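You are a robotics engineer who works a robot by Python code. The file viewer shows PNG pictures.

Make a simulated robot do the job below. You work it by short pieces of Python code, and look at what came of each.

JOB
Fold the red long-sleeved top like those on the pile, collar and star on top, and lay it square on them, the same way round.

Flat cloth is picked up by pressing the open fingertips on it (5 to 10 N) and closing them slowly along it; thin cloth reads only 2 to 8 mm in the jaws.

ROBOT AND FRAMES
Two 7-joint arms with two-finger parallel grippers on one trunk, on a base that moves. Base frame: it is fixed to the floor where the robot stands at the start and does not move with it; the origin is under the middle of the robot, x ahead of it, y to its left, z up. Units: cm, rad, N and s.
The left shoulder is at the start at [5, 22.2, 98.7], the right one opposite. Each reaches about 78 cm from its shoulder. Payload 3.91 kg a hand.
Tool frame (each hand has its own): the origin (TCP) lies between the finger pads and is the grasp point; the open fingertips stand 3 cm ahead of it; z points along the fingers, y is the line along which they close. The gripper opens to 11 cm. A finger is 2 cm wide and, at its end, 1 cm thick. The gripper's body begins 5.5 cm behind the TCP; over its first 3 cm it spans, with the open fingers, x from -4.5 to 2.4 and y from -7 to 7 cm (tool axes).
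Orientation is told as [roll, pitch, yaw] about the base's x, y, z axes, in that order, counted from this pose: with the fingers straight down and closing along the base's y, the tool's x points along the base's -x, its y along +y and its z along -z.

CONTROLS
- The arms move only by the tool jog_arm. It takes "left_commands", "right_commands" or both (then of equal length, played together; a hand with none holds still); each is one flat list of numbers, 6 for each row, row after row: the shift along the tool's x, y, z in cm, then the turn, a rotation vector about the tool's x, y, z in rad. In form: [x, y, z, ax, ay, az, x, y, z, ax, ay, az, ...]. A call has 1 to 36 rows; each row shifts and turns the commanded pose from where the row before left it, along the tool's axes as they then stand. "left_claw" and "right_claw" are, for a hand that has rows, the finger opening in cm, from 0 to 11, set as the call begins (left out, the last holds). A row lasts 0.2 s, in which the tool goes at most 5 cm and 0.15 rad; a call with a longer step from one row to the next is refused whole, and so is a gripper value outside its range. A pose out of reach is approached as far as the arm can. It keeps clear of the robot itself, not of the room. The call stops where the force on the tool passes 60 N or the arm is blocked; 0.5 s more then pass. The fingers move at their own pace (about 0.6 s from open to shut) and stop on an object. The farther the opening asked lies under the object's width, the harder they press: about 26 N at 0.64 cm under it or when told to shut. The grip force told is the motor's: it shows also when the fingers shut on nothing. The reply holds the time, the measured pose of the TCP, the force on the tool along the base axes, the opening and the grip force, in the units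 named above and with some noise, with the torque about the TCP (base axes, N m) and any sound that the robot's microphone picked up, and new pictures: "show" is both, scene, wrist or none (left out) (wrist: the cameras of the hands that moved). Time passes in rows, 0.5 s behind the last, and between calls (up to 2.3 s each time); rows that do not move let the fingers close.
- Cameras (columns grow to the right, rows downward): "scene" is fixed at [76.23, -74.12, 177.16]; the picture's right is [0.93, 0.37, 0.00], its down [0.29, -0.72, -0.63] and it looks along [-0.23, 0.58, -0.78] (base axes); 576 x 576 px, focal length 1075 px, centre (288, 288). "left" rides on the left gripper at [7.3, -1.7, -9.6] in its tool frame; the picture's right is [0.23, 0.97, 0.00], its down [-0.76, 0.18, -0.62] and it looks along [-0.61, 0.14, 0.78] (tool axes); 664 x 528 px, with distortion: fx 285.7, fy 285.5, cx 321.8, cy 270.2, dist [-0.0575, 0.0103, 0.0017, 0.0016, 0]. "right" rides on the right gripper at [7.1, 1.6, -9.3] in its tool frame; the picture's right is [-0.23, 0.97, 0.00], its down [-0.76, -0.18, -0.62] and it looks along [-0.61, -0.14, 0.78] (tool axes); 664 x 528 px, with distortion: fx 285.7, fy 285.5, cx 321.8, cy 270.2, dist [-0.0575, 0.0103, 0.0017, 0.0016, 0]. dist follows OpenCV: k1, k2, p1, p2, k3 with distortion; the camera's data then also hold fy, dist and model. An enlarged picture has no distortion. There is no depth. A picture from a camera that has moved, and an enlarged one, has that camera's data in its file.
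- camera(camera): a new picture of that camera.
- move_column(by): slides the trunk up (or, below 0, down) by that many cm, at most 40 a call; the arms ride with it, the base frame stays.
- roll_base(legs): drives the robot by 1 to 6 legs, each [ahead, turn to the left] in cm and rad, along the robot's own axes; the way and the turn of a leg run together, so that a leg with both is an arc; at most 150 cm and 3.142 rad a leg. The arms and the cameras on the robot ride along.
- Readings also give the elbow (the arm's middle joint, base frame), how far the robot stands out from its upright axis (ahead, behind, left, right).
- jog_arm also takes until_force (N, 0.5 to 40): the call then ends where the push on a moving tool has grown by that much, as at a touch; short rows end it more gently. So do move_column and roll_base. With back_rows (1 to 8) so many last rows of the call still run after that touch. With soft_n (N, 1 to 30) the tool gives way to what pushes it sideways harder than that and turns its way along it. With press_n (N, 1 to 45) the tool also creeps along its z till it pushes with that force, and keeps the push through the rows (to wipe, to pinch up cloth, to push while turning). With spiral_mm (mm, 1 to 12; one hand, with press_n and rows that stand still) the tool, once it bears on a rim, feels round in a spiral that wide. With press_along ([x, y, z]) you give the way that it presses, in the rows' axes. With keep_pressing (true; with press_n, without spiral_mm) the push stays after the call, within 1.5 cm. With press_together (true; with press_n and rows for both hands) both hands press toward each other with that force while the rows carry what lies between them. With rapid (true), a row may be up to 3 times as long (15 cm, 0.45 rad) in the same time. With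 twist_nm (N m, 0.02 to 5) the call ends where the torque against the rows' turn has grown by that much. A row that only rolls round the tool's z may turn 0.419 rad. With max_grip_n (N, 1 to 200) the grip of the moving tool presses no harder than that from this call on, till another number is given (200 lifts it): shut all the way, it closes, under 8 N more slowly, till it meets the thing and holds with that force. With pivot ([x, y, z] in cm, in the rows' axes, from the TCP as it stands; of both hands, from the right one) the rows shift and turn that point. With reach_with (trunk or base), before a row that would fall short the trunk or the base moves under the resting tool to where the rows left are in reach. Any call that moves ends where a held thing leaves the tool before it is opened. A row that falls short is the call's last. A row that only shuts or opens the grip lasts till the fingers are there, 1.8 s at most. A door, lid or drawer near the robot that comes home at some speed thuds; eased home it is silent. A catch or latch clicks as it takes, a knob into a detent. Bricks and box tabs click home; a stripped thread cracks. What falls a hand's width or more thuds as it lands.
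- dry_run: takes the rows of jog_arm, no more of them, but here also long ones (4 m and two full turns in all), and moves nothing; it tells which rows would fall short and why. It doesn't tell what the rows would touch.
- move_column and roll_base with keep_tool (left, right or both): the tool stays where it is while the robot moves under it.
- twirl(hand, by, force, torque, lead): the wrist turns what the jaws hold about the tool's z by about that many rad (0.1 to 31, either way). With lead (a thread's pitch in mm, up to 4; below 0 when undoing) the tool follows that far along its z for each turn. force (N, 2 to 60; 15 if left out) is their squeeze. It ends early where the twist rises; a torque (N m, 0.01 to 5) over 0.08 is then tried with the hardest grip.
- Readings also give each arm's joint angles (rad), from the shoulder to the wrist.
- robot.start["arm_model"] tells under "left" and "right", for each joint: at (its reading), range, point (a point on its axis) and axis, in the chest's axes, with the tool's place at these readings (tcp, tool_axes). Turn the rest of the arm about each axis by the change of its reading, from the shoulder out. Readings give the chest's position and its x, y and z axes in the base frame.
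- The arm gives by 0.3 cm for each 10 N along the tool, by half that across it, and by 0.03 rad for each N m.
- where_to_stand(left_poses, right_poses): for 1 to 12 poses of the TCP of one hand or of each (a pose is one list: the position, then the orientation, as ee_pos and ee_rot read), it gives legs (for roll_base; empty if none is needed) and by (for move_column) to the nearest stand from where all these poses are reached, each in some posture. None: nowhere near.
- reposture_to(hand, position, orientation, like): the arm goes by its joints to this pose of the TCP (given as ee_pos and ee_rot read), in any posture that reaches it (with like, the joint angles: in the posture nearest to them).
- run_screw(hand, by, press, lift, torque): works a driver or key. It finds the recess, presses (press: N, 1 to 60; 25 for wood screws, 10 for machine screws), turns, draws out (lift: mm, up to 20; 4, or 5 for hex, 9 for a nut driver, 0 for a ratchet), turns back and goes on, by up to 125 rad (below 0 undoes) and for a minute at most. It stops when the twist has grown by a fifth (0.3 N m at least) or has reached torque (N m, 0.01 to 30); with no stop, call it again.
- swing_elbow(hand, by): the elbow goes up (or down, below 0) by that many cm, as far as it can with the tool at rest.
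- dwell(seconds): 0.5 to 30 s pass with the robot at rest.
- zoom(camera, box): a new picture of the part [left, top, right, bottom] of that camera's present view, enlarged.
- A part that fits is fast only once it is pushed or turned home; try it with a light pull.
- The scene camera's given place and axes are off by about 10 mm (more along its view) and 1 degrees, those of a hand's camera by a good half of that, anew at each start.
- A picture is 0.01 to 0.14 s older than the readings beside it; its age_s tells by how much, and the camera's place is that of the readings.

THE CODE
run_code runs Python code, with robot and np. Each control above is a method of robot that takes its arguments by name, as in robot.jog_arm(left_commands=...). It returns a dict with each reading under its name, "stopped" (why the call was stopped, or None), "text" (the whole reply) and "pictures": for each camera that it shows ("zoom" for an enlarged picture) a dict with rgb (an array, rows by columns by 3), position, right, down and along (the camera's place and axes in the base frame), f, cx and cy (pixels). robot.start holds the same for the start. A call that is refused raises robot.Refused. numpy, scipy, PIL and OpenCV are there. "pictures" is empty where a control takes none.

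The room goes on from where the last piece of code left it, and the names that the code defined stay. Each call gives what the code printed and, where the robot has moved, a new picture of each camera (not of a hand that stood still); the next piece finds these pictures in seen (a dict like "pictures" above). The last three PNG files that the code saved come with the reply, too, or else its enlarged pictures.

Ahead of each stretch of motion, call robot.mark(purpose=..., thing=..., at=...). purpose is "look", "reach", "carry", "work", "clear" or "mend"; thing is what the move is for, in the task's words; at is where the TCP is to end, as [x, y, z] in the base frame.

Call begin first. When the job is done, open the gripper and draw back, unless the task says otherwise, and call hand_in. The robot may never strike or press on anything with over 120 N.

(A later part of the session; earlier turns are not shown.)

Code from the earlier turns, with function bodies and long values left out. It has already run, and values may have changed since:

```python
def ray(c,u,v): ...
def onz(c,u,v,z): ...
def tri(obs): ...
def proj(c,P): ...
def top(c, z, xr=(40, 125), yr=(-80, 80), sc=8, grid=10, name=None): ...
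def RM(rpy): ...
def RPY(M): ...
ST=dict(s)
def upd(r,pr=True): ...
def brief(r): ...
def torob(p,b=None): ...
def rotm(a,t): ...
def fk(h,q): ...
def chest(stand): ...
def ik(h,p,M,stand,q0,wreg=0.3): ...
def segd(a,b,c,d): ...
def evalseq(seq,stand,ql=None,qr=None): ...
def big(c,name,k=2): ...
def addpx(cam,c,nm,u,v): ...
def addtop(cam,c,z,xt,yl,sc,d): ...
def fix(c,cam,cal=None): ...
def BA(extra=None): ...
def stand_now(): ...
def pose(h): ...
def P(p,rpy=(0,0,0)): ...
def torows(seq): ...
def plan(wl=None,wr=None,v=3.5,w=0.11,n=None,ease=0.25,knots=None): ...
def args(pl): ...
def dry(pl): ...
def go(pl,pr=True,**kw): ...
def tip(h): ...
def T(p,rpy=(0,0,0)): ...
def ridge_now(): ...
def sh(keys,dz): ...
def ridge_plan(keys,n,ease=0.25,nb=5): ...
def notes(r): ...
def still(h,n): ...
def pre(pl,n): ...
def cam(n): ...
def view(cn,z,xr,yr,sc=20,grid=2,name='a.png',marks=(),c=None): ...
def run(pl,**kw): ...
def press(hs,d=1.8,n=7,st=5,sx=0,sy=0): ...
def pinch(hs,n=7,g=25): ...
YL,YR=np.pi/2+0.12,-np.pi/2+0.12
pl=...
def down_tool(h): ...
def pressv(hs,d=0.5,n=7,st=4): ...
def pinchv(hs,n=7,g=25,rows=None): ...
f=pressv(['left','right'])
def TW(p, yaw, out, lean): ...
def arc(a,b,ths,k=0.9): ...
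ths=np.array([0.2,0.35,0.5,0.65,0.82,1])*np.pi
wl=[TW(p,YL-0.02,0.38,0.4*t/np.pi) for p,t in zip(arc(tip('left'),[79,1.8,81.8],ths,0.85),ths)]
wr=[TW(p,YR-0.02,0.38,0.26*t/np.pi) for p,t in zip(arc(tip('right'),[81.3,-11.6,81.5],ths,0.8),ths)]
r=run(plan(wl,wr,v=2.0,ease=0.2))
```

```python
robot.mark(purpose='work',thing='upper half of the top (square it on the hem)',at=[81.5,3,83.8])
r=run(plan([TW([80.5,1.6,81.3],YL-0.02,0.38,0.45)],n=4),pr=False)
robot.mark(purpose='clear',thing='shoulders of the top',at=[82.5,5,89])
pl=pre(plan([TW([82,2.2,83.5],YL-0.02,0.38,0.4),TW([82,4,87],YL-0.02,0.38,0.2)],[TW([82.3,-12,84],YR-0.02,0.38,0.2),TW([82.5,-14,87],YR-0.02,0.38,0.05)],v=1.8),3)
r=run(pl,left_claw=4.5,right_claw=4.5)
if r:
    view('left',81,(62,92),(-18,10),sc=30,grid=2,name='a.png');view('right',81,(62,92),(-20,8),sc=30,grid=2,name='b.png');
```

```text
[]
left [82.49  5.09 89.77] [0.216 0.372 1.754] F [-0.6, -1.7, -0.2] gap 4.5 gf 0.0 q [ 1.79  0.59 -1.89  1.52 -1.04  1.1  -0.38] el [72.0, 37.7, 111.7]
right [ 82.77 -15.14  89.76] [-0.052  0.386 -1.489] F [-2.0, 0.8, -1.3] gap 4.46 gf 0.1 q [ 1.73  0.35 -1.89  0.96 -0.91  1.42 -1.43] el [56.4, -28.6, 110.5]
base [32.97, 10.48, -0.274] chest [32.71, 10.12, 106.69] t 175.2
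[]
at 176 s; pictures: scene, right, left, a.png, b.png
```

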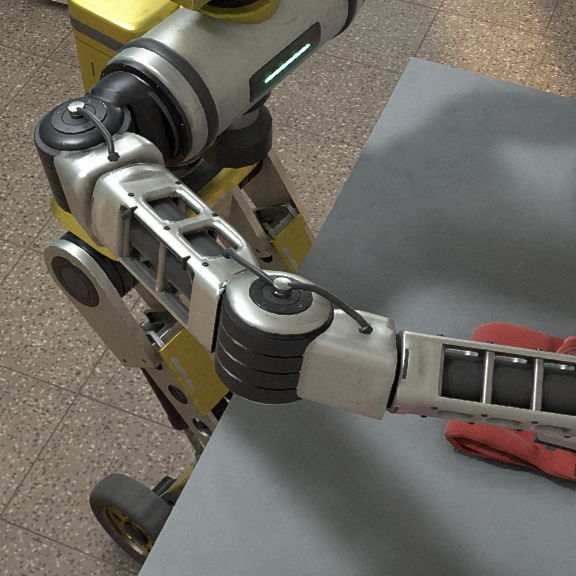

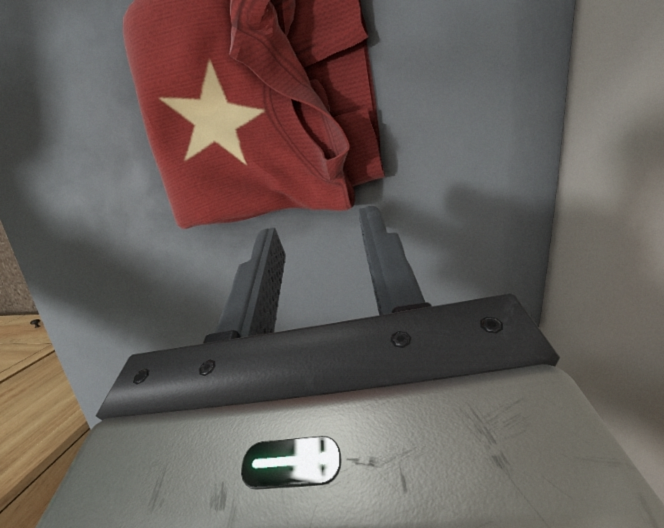

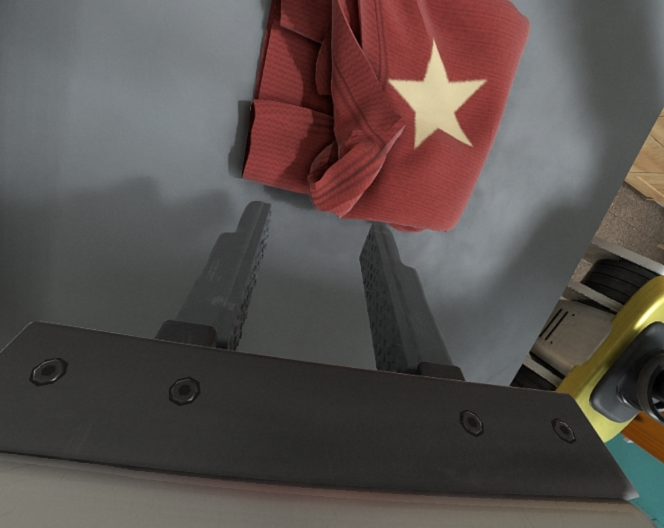

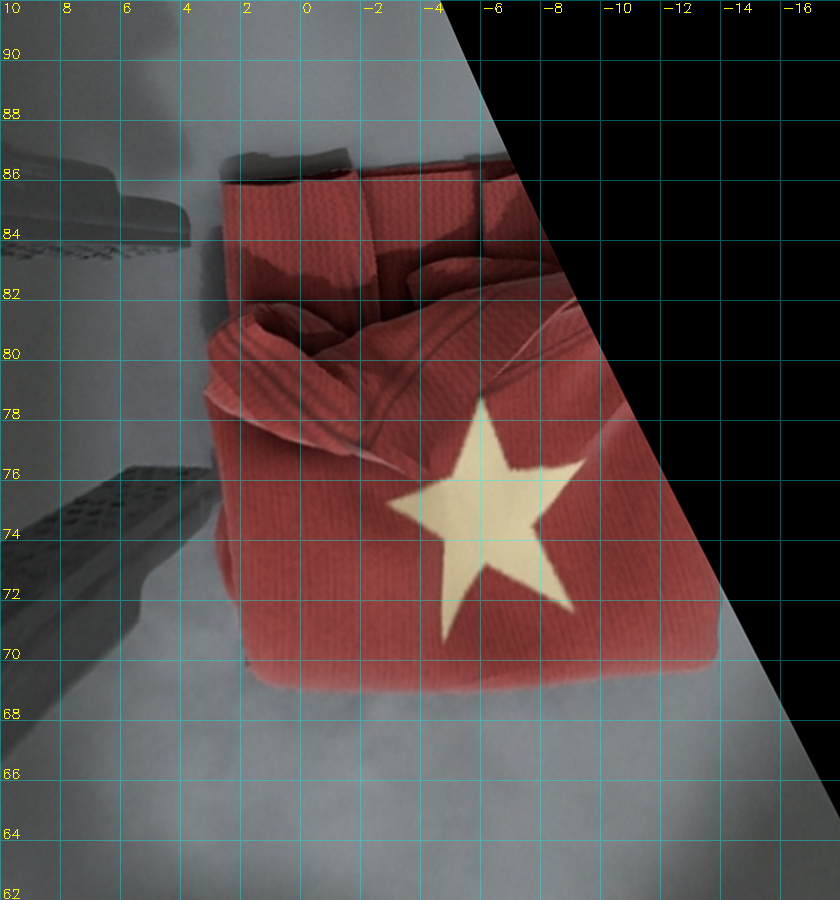

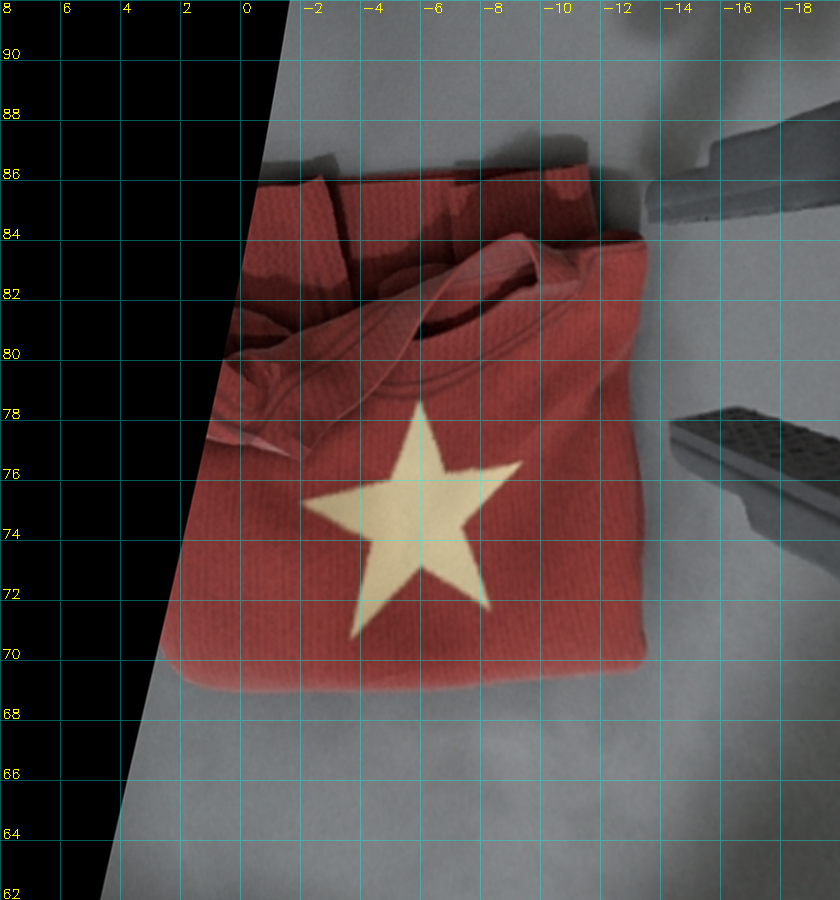

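```python
zl=robot.zoom(camera='left',box=[270,20,470,240])['pictures']['zoom'];big(zl,'a.png')
zr=robot.zoom(camera='right',box=[180,0,400,215])['pictures']['zoom'];big(zr,'b.png')
cl,cr=fix(cam('left'),'left'),fix(cam('right'),'right')
for nm,a,b in [('tip',(404,124),(229,53)),('star top',(388,80),(265,111)),('star l',(417,148),(211,59)),('star r',(434,39),(246,165)),('star leg l',(473,146),(160,98)),('star leg r',(487,80),(185,163))]:
    p,e=tri([(cl,*a),(cr,*b)]);print(nm,p.round(1),e)
```

```text
tip [77.9 -3.2 83.6] [0.09, 0.09]
star top [78.7 -6.  80.9] [0.02, 0.02]
star l [75.9 -2.6 82.3] [0.07, 0.07]
star r [76.6 -9.4 81.1] [0.02, 0.02]
star leg l [71.8 -4.3 82.4] [0.02, 0.02]
star leg r [72.2 -8.7 81.8] [0.0, 0.0]
at 178 s; pictures: a.png, b.png
```

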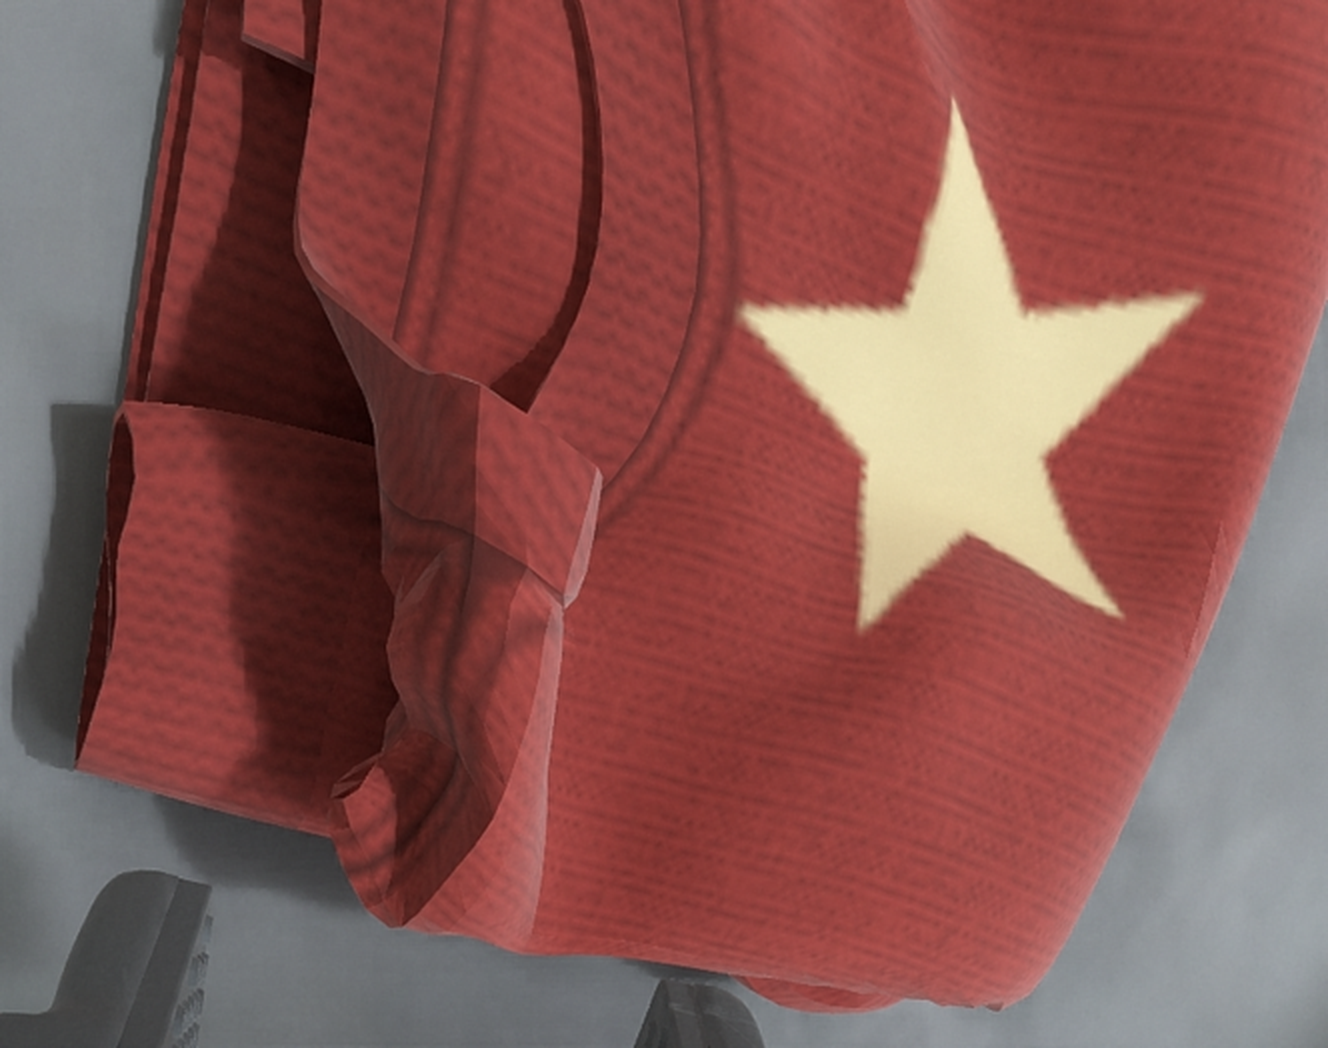

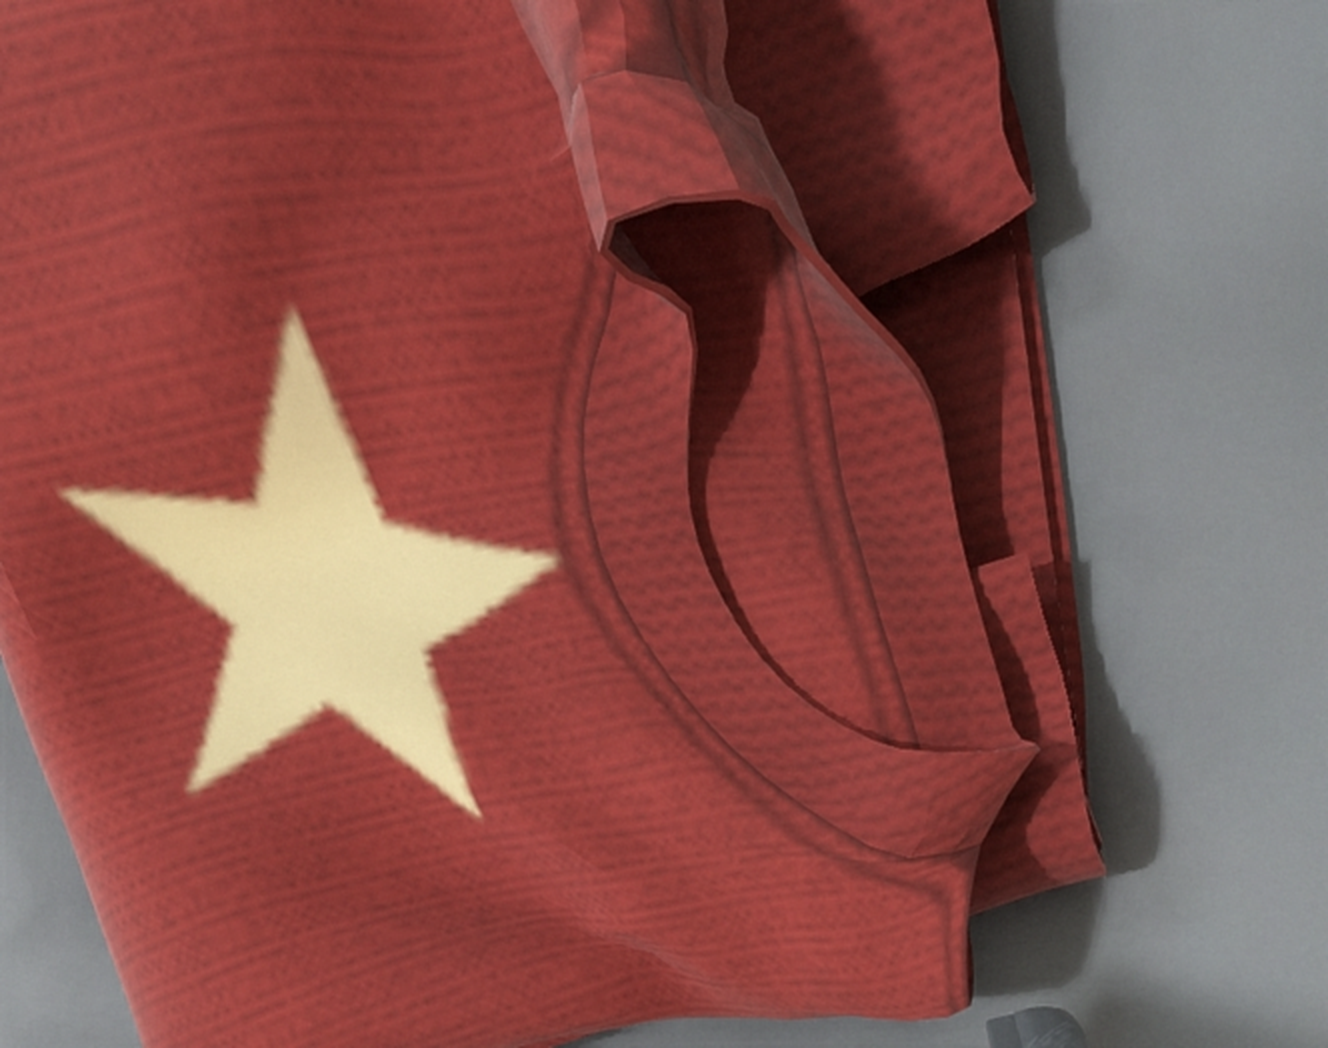

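```python
cl=view('left',81.5,(62,92),(-18,10),sc=30,grid=2,name='a.png');cr=view('right',81.5,(62,92),(-20,8),sc=30,grid=2,name='b.png')
big(cl,'c.png')
```

```text
at 178 s; pictures: a.png, b.png, c.png
```

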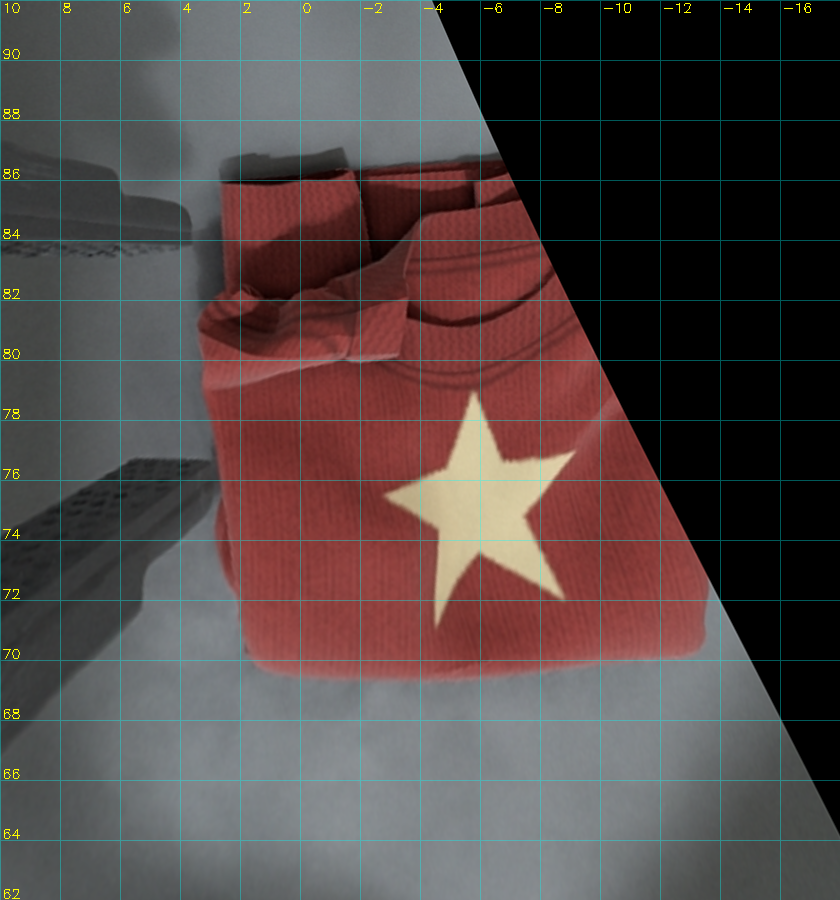

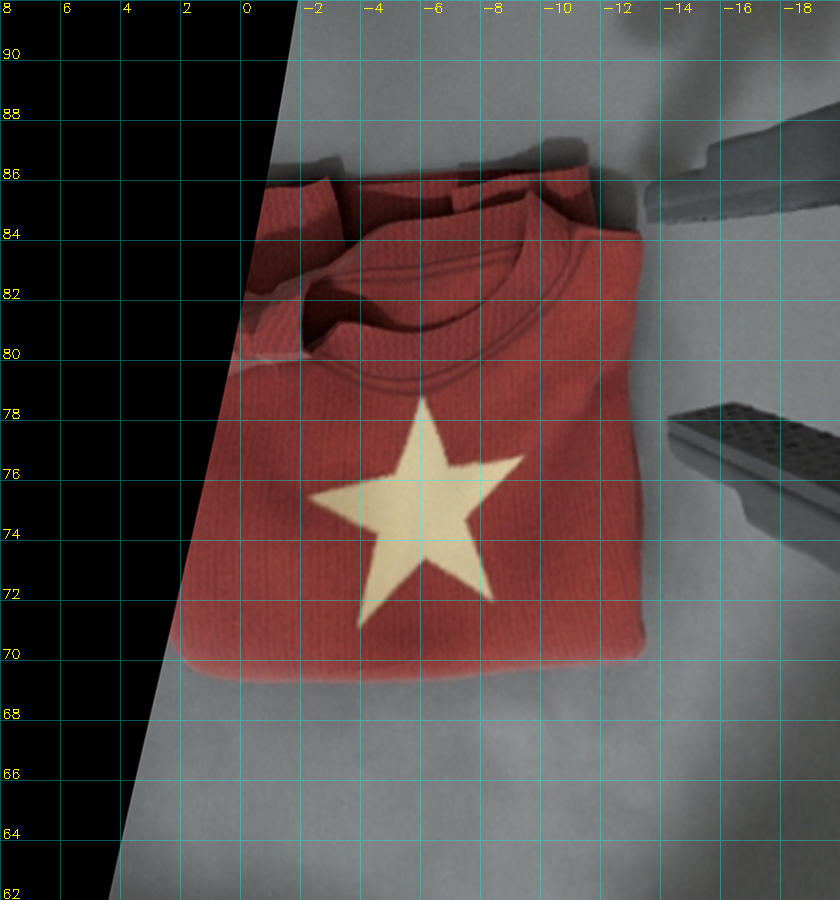

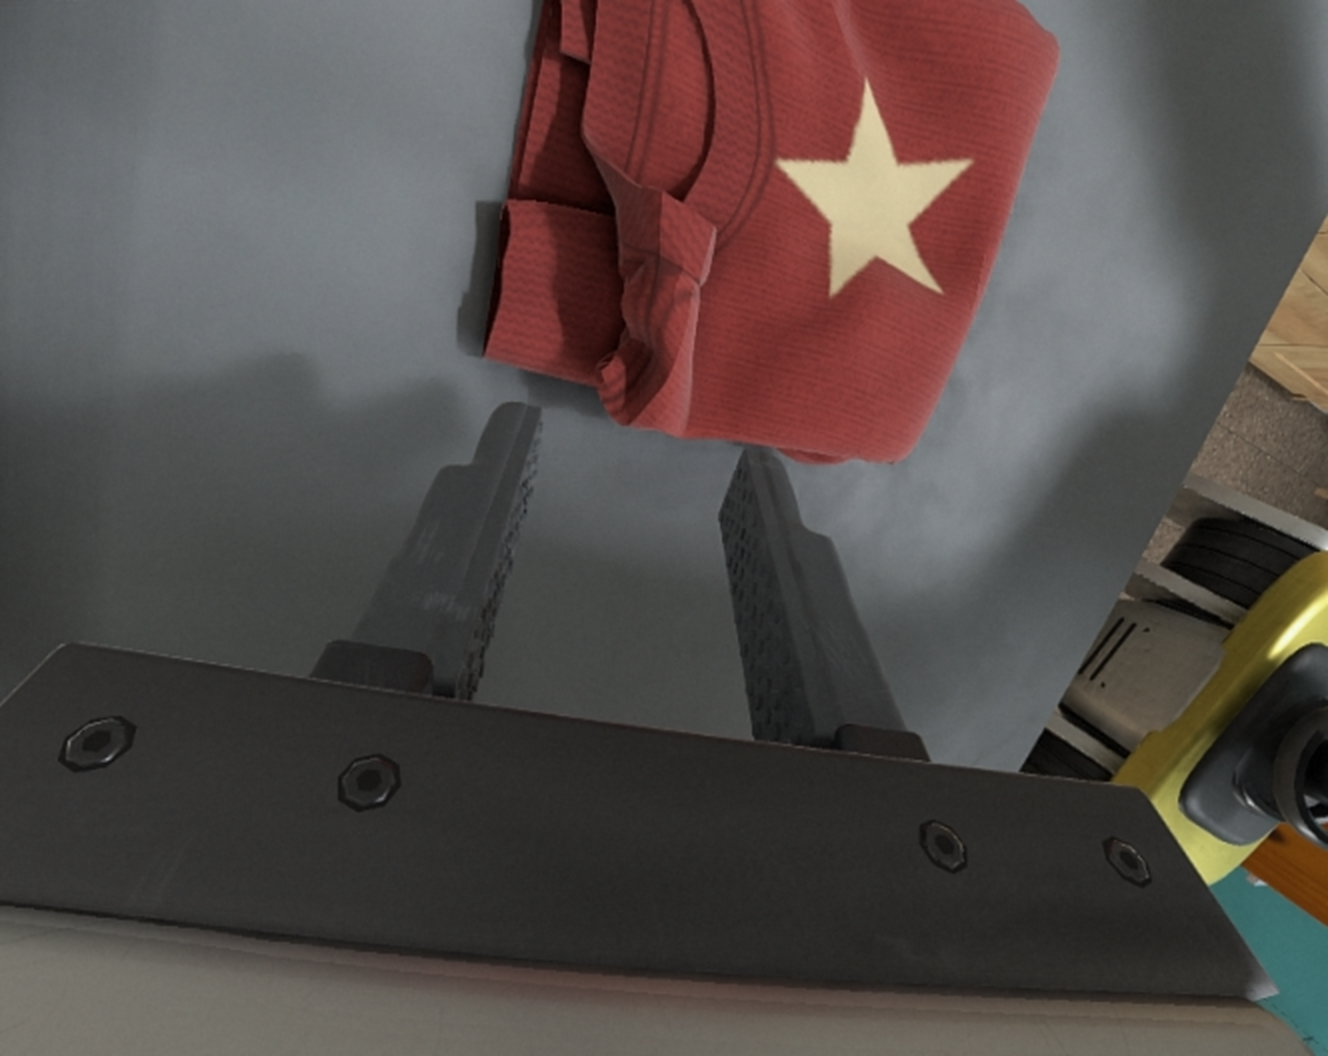

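```python
r=robot.dwell(seconds=2);upd(r,False)
cl=view('left',81.5,(62,92),(-18,10),sc=30,grid=2,name='a.png')
zl=robot.zoom(camera='left',box=[230,20,470,240])['pictures']['zoom'];big(zl,'b.png')
zr=robot.zoom(camera='right',box=[180,0,400,215])['pictures']['zoom'];big(zr,'c.png')
```

```text
at 180 s; pictures: scene, a.png, b.png, c.png
```

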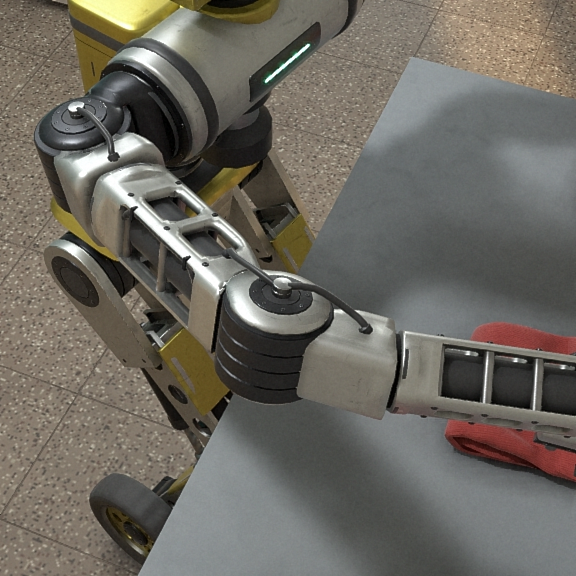

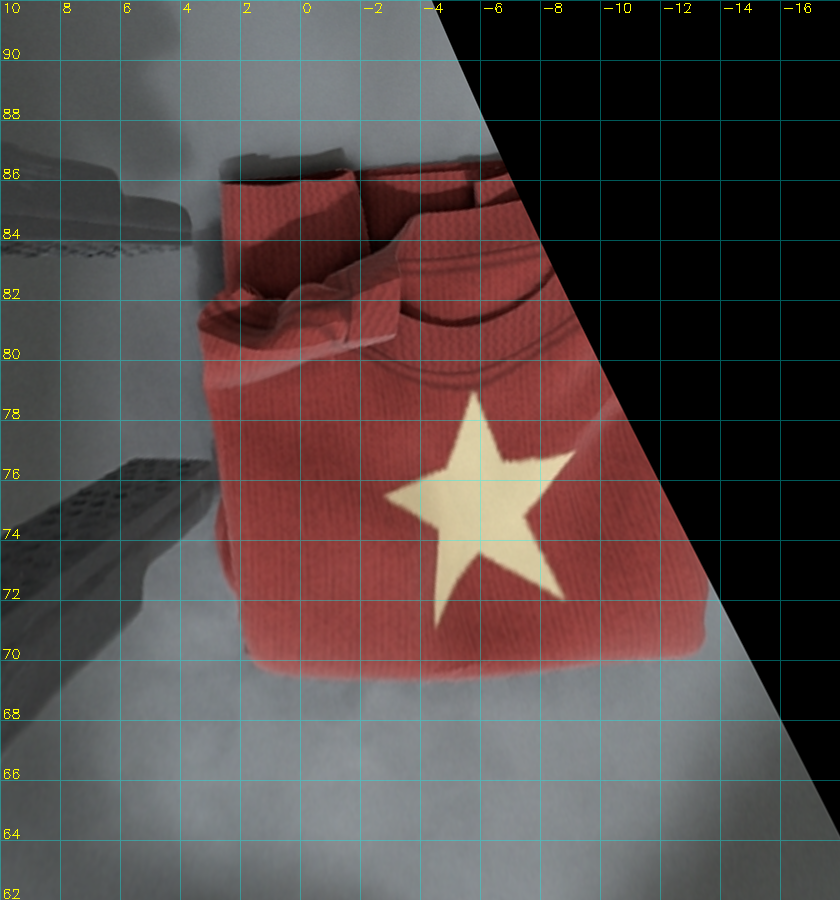

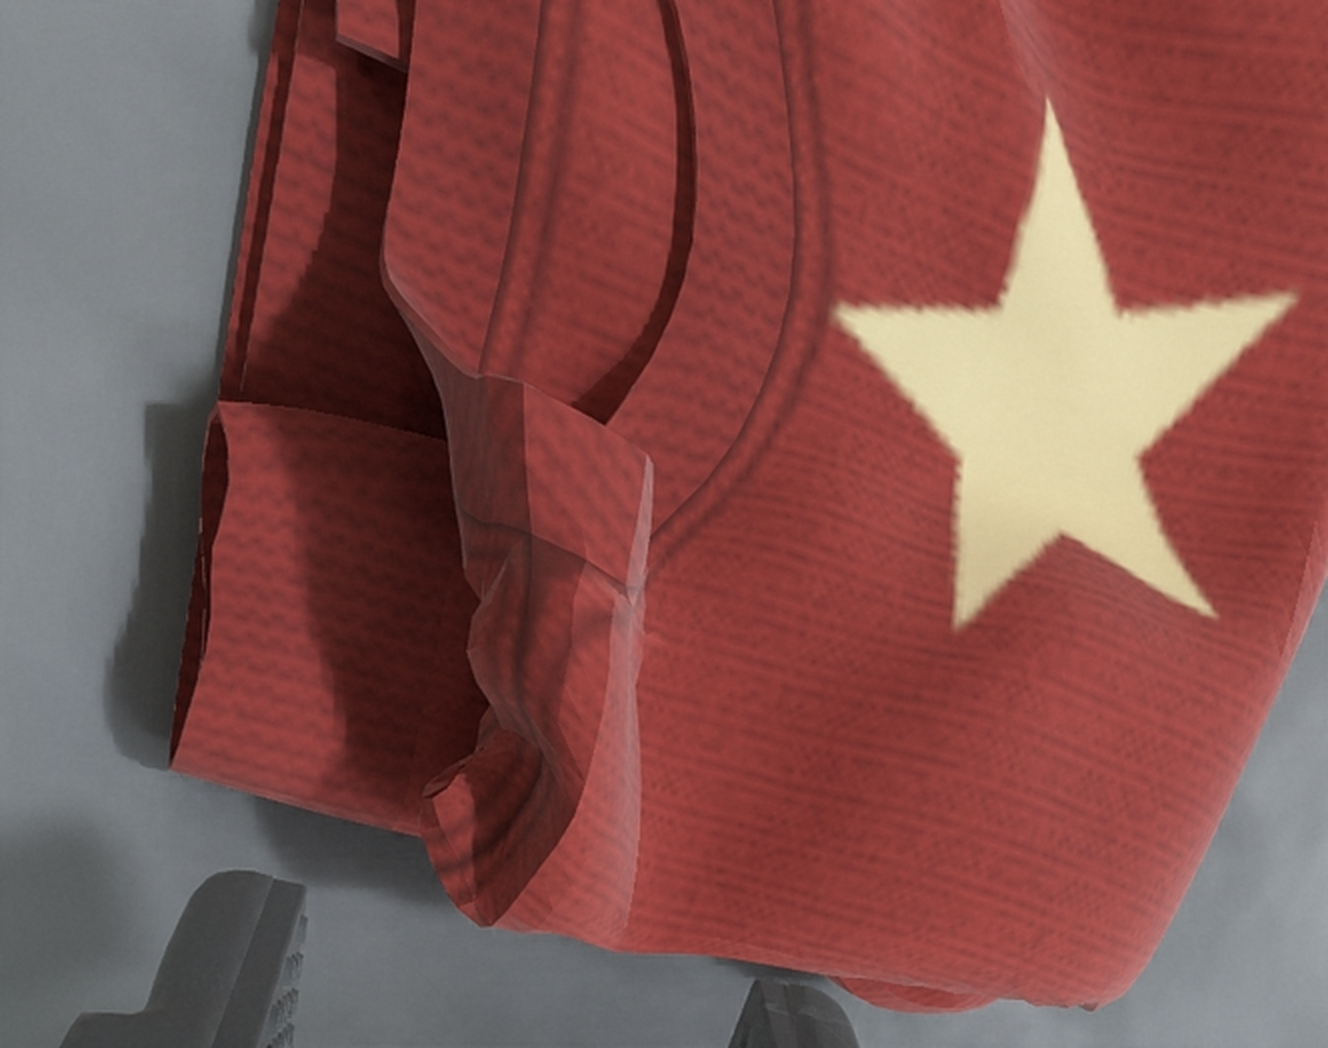

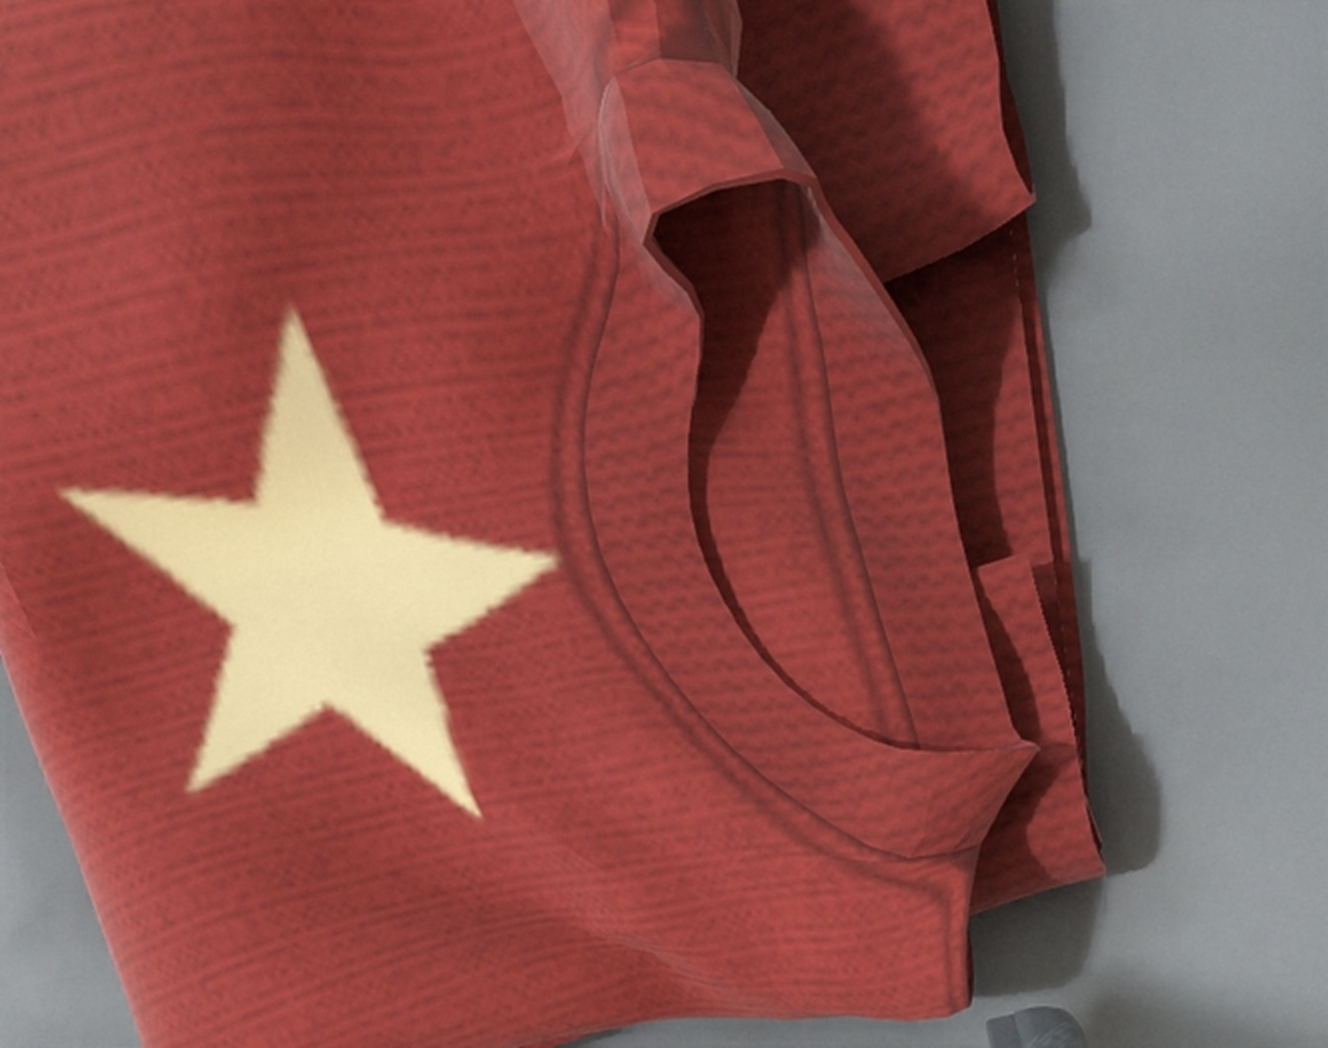

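```python
A,B=fix(zl,'left'),fix(zr,'right')
print('flap2 inner',tri([(A,219/2,402/2),(B,1033/2,203/2)]))
print('collar tip L',tri([(A,650/2,457/2),(B,648/2,225/2)]))
print('flap1 inner',tri([(A,337/2,38/2),(B,980/2,567/2)]))
for z in (78.7,79.5): print(z,'hemL',onz(A,172/2,767/2,z).round(1),'hemR',onz(B,1103/2,875/2,z).round(1))
for z in (80,81): print(z,'shR',onz(B,968/2,1005/2,z).round(1),'collarR',onz(B,1037/2,745/2,z).round(1),'shL',onz(A,487/2,925/2,z).round(1))
cr=fix(cam('right'),'right');cl=fix(cam('left'),'left')
for z in (80,81): print(z,'foldR',onz(cr,180,226,z).round(1),'foldL',onz(cl,450,229,z).round(1))
print(tri([(cr,180,226),(cl,529,22)]))
```

```text
flap2 inner (array([86.26110381, -2.11732669, 79.50050511]), [0.02, 0.02])
collar tip L (array([81.14367008, -2.80197569, 82.75191096]), [0.03, 0.03])
flap1 inner (array([85.45677814, -6.71630256, 79.31739362]), [0.39, 0.39])
78.7 hemL [85.8  2.7 78.7] hemR [ 86.7 -11.6  78.7]
79.5 hemL [85.8  2.7 79.5] hemR [ 86.7 -11.6  79.5]
80 shR [ 84.3 -13.5  80. ] collarR [85.7 -9.5 80. ] shL [80.7  3.6 80. ]
81 shR [ 84.3 -13.4  81. ] collarR [85.7 -9.6 81. ] shL [80.9  3.5 81. ]
80 foldR [ 69.2 -13.4  80. ] foldL [68.6  1.5 80. ]
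81 foldR [ 69.9 -13.3  81. ] foldL [69.5  1.5 81. ]
(array([ 70.47189518, -13.24784603,  81.65418853]), [0.08, 0.08])
at 180 s; pictures: none, as the robot has not moved
```

```python
robot.mark(purpose='reach',thing='folded top',at=[82.5,5,89.8])
r=robot.roll_base(legs=[[4,0.38]],keep_tool='both');upd(r);notes(r)
```

```text
STOPPED stopped in leg 1: the robot was blocked (the scanner: something stands in the base's way); the commanded pose is now the measured one
left [82.46  5.15 89.77] [0.222 0.363 1.758] F [0.7, -0.1, 0.4] gap 4.5 gf 0.0 q [ 1.73  0.2  -1.8   1.3  -1.02  1.17 -0.46] el [69.6, 36.3, 110.9]
right [ 82.81 -15.11  89.79] [-0.052  0.38  -1.489] F [-1.3, 0.6, 0.0] gap 4.46 gf 0.0 q [ 1.9   0.96 -2.01  1.56 -1.    1.29 -1.19] el [59.2, -35.5, 111.9]
base [35.78, 9.55, 0.009] chest [35.69, 9.68, 106.76] t 185.5
[]
at 186 s; pictures: scene
```

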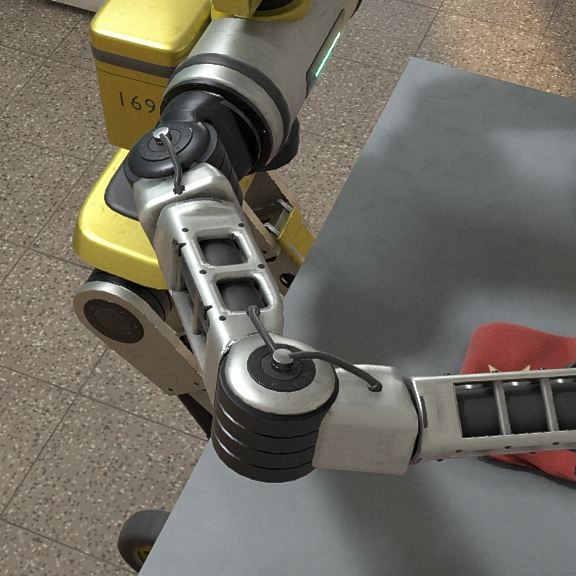

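```python
YL,YR=np.pi/2+0.06,-np.pi/2+0.06
wl=[TW([81.3,0.8,84.5],YL,0.4,0.15),TW([81.5,0,82.5],YL,0.4,0.15),TW([84,0,81.7],YL,0.4,0.15),TW([86.4,0.3,80.7],YL,0.4,0.15),TW([85.8,0.9,82.8],YL,0.4,0.15),TW([83.7,1.3,83.2],YL,0.4,0.15)]
wr=[TW([82.7,-13.8,86.5],YR,0.4,0.06),TW([83,-13.4,86],YR,0.4,0.08),TW([83.4,-12.9,85.2],YR,0.4,0.1),TW([83.7,-12.3,84.4],YR,0.4,0.12),TW([84,-11.6,83.7],YR,0.4,0.13),TW([84.2,-11,83.2],YR,0.4,0.13)]
robot.mark(purpose='work',thing='collar (stroke it flat)',at=[86.8,1.5,83.4])
r=run(plan(wl,wr,v=1.3,ease=0.15),left_claw=5.8,right_claw=5.8)
if r:
    view('left',80,(70,92),(-12,8),sc=36,grid=2,name='a.png');view('right',80,(70,92),(-18,2),sc=36,grid=2,name='b.png');
```

```text
left [84.06  2.49 85.89] [0.159 0.398 1.696] F [0.4, -1.3, 1.1] gap 5.8 gf 0.1 q [ 1.63  0.1  -1.8   1.18 -1.09  1.1  -0.55] el [70.1, 33.6, 108.1]
right [ 84.65 -12.17  85.91] [-0.141  0.398 -1.566] F [-2.0, -1.7, -0.1] gap 5.76 gf 0.1 q [ 1.77  0.82 -2.    1.42 -0.95  1.25 -1.17] el [62.7, -32.7, 110.3]
base [35.78, 9.55, 0.009] chest [35.69, 9.68, 106.76] t 189.0
[]
at 189 s; pictures: scene, right, left, a.png, b.png
```

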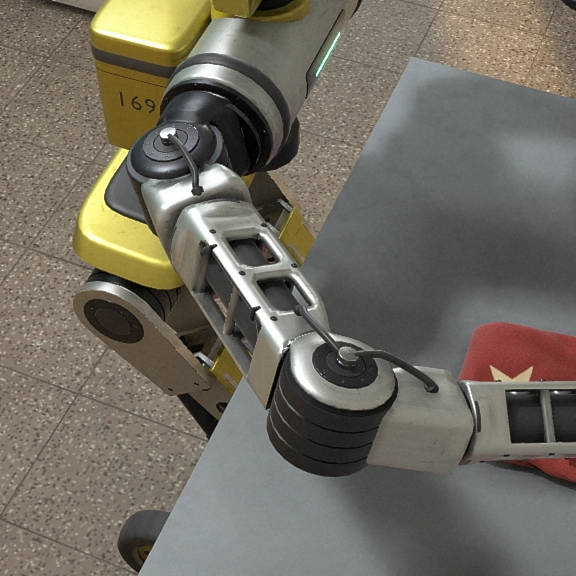

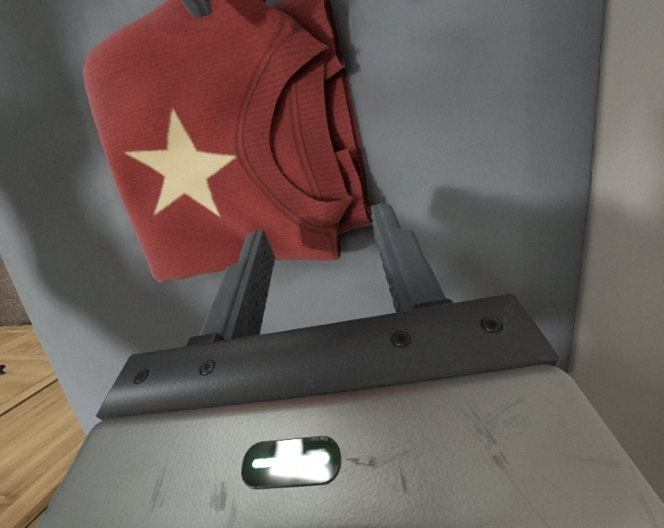

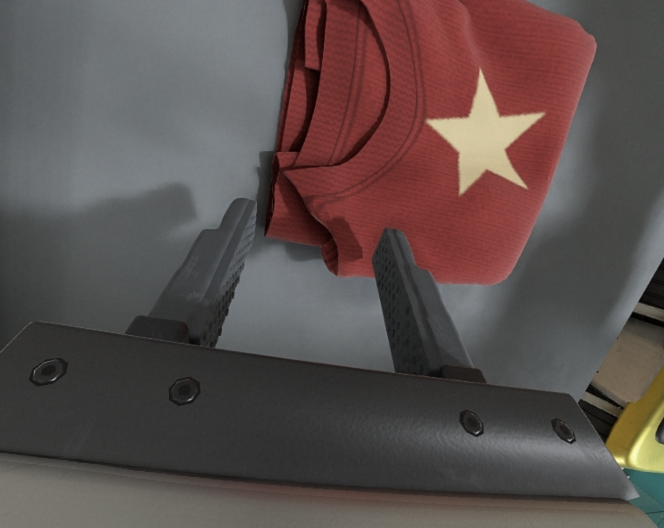

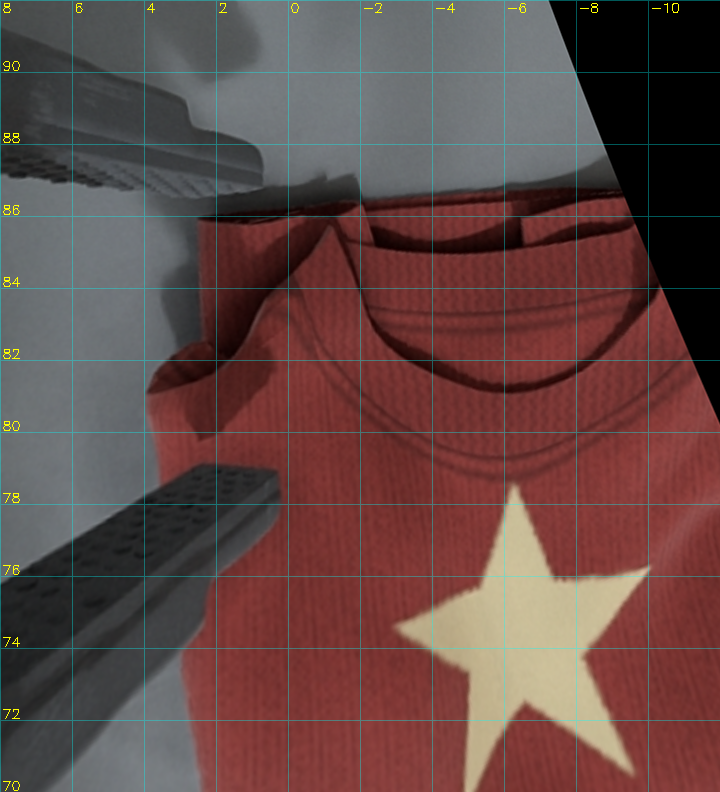

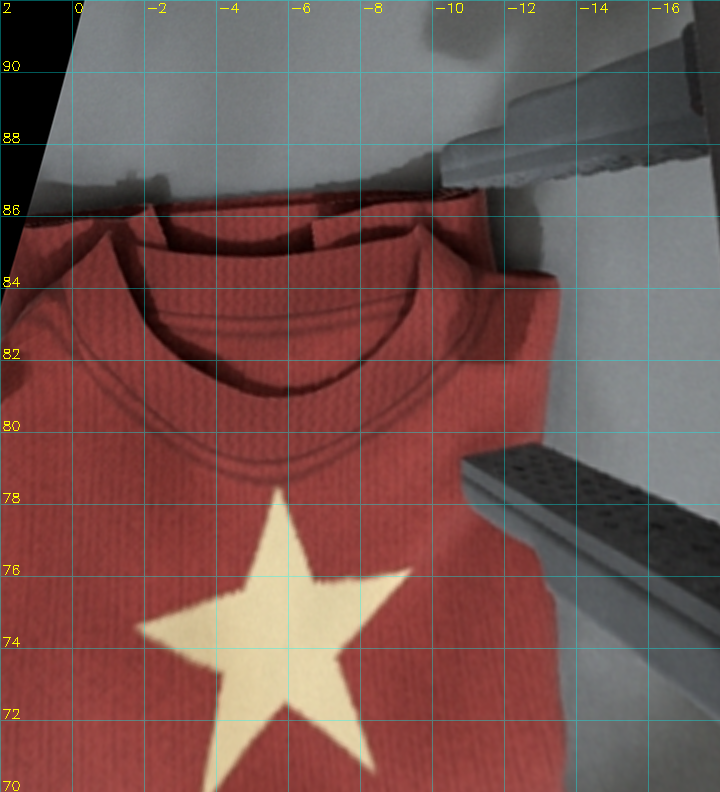

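```python
robot.mark(purpose='reach',thing='folded top',at=[83.7,2,81.7])
r=run(plan([TW([83.35,0.8,79.8],YL,0.4,0.14)],[TW([84.2,-10.4,79.8],YR,0.4,0.14)],n=6),pr=False)
if r:
    f=pressv(['left','right'],n=8)
    a=robot.zoom(camera='left',box=[170,110,470,330]);b=robot.zoom(camera='right',box=[170,110,470,330])
```

```text
[]
left pressed [83.17  0.8  79.02] [-0.2, 0.0, 4.6] None
right pressed [ 84.14 -10.4   78.89] [-1.6, -0.9, 8.0] None
left more [83.17  0.8  78.97] [0.3, 0.5, 9.6]
at 193 s; pictures: scene, right, left, 263_zoom.png, 264_zoom.png
```

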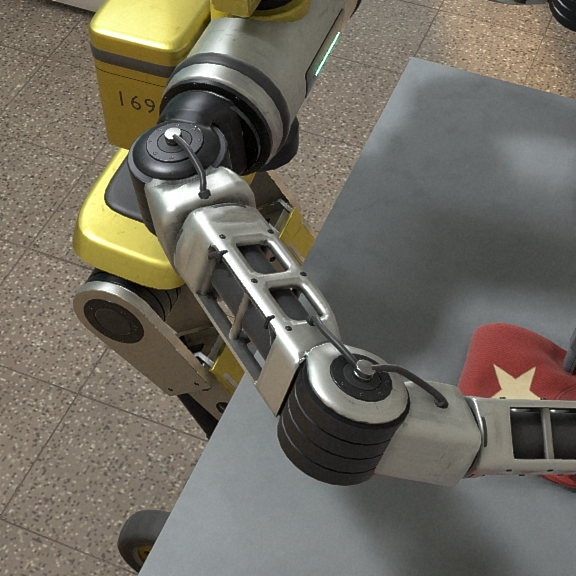

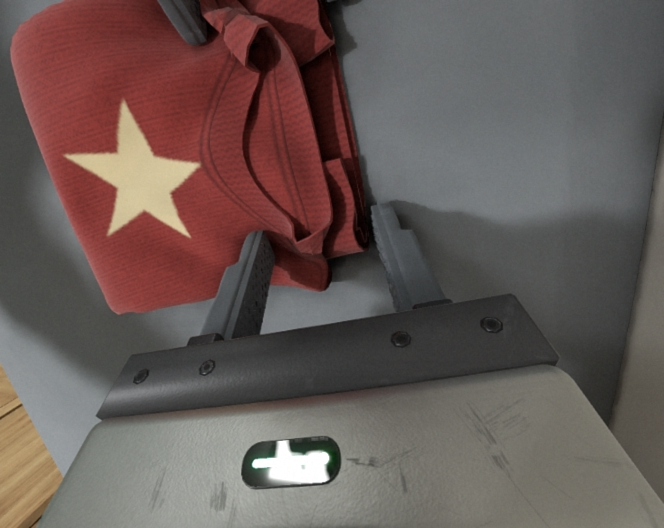

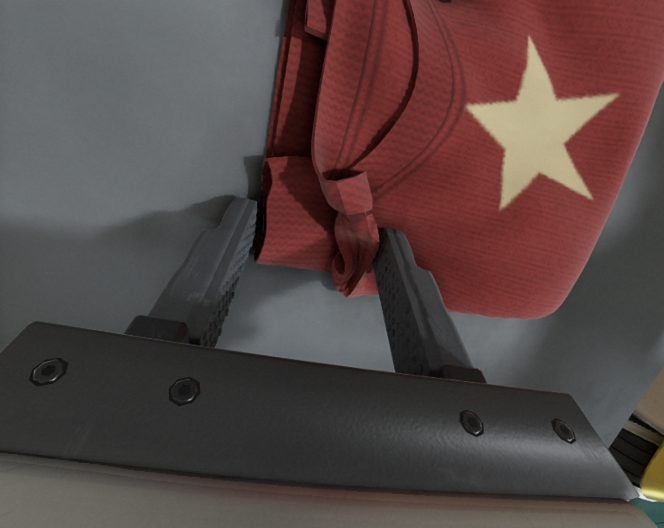

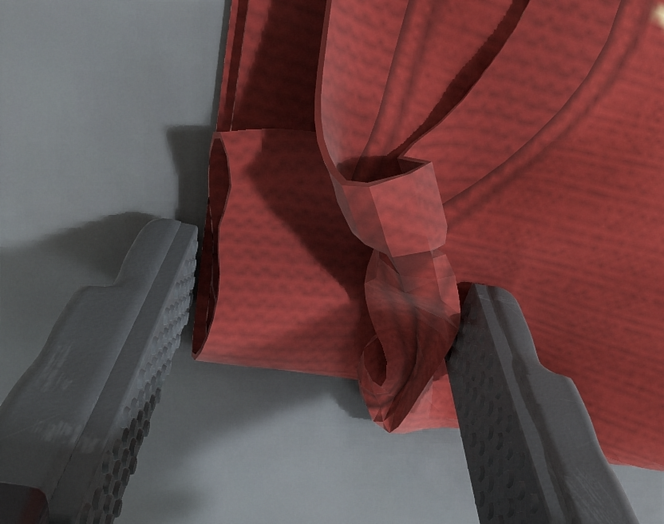

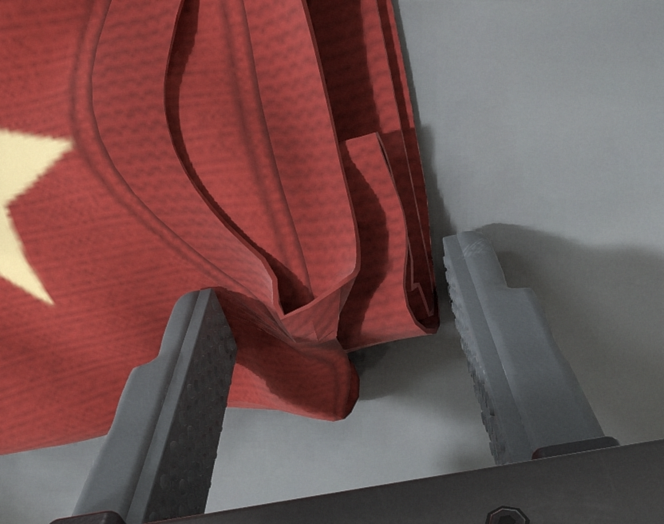

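```python
rows={}
for h,Y in(('left',YL),('right',YR)):
    t=tip(h);seq=[TW(t,Y,0.4,l) for l in [0.14,0.14,0.165,0.2,0.24,0.28,0.31,0.32,0.32,0.32]]
    rows[h]=torows(seq)
r=pinchv(['left','right'],n=8,rows=rows);notes(r);print(tip('left'),tip('right'))
a=robot.zoom(camera='left',box=[170,110,470,330]);b=robot.zoom(camera='right',box=[170,110,470,330])
```

```text
left [84.01  2.03 81.52] [0.344 0.379 1.756] F [-0.2, 0.1, 9.5] gap 0.76 gf 25.6 q [ 1.49  0.   -1.77  0.91 -1.01  1.24 -0.69] el [70.0, 30.5, 103.9]
right [ 85.01 -11.43  81.58] [-0.346  0.384 -1.641] F [-0.8, 0.4, 8.9] gap 0.98 gf 24.1 q [ 1.62  0.67 -1.99  1.16 -0.87  1.39 -1.24] el [65.8, -29.1, 107.2]
base [35.78, 9.55, 0.009] chest [35.58, 9.71, 106.78] t 196.0
[]
[83.20795935  0.81661144 78.89618236] [ 84.06925815 -10.3039462   78.96332127]
at 196 s; pictures: scene, right, left, 267_zoom.png, 268_zoom.png
```

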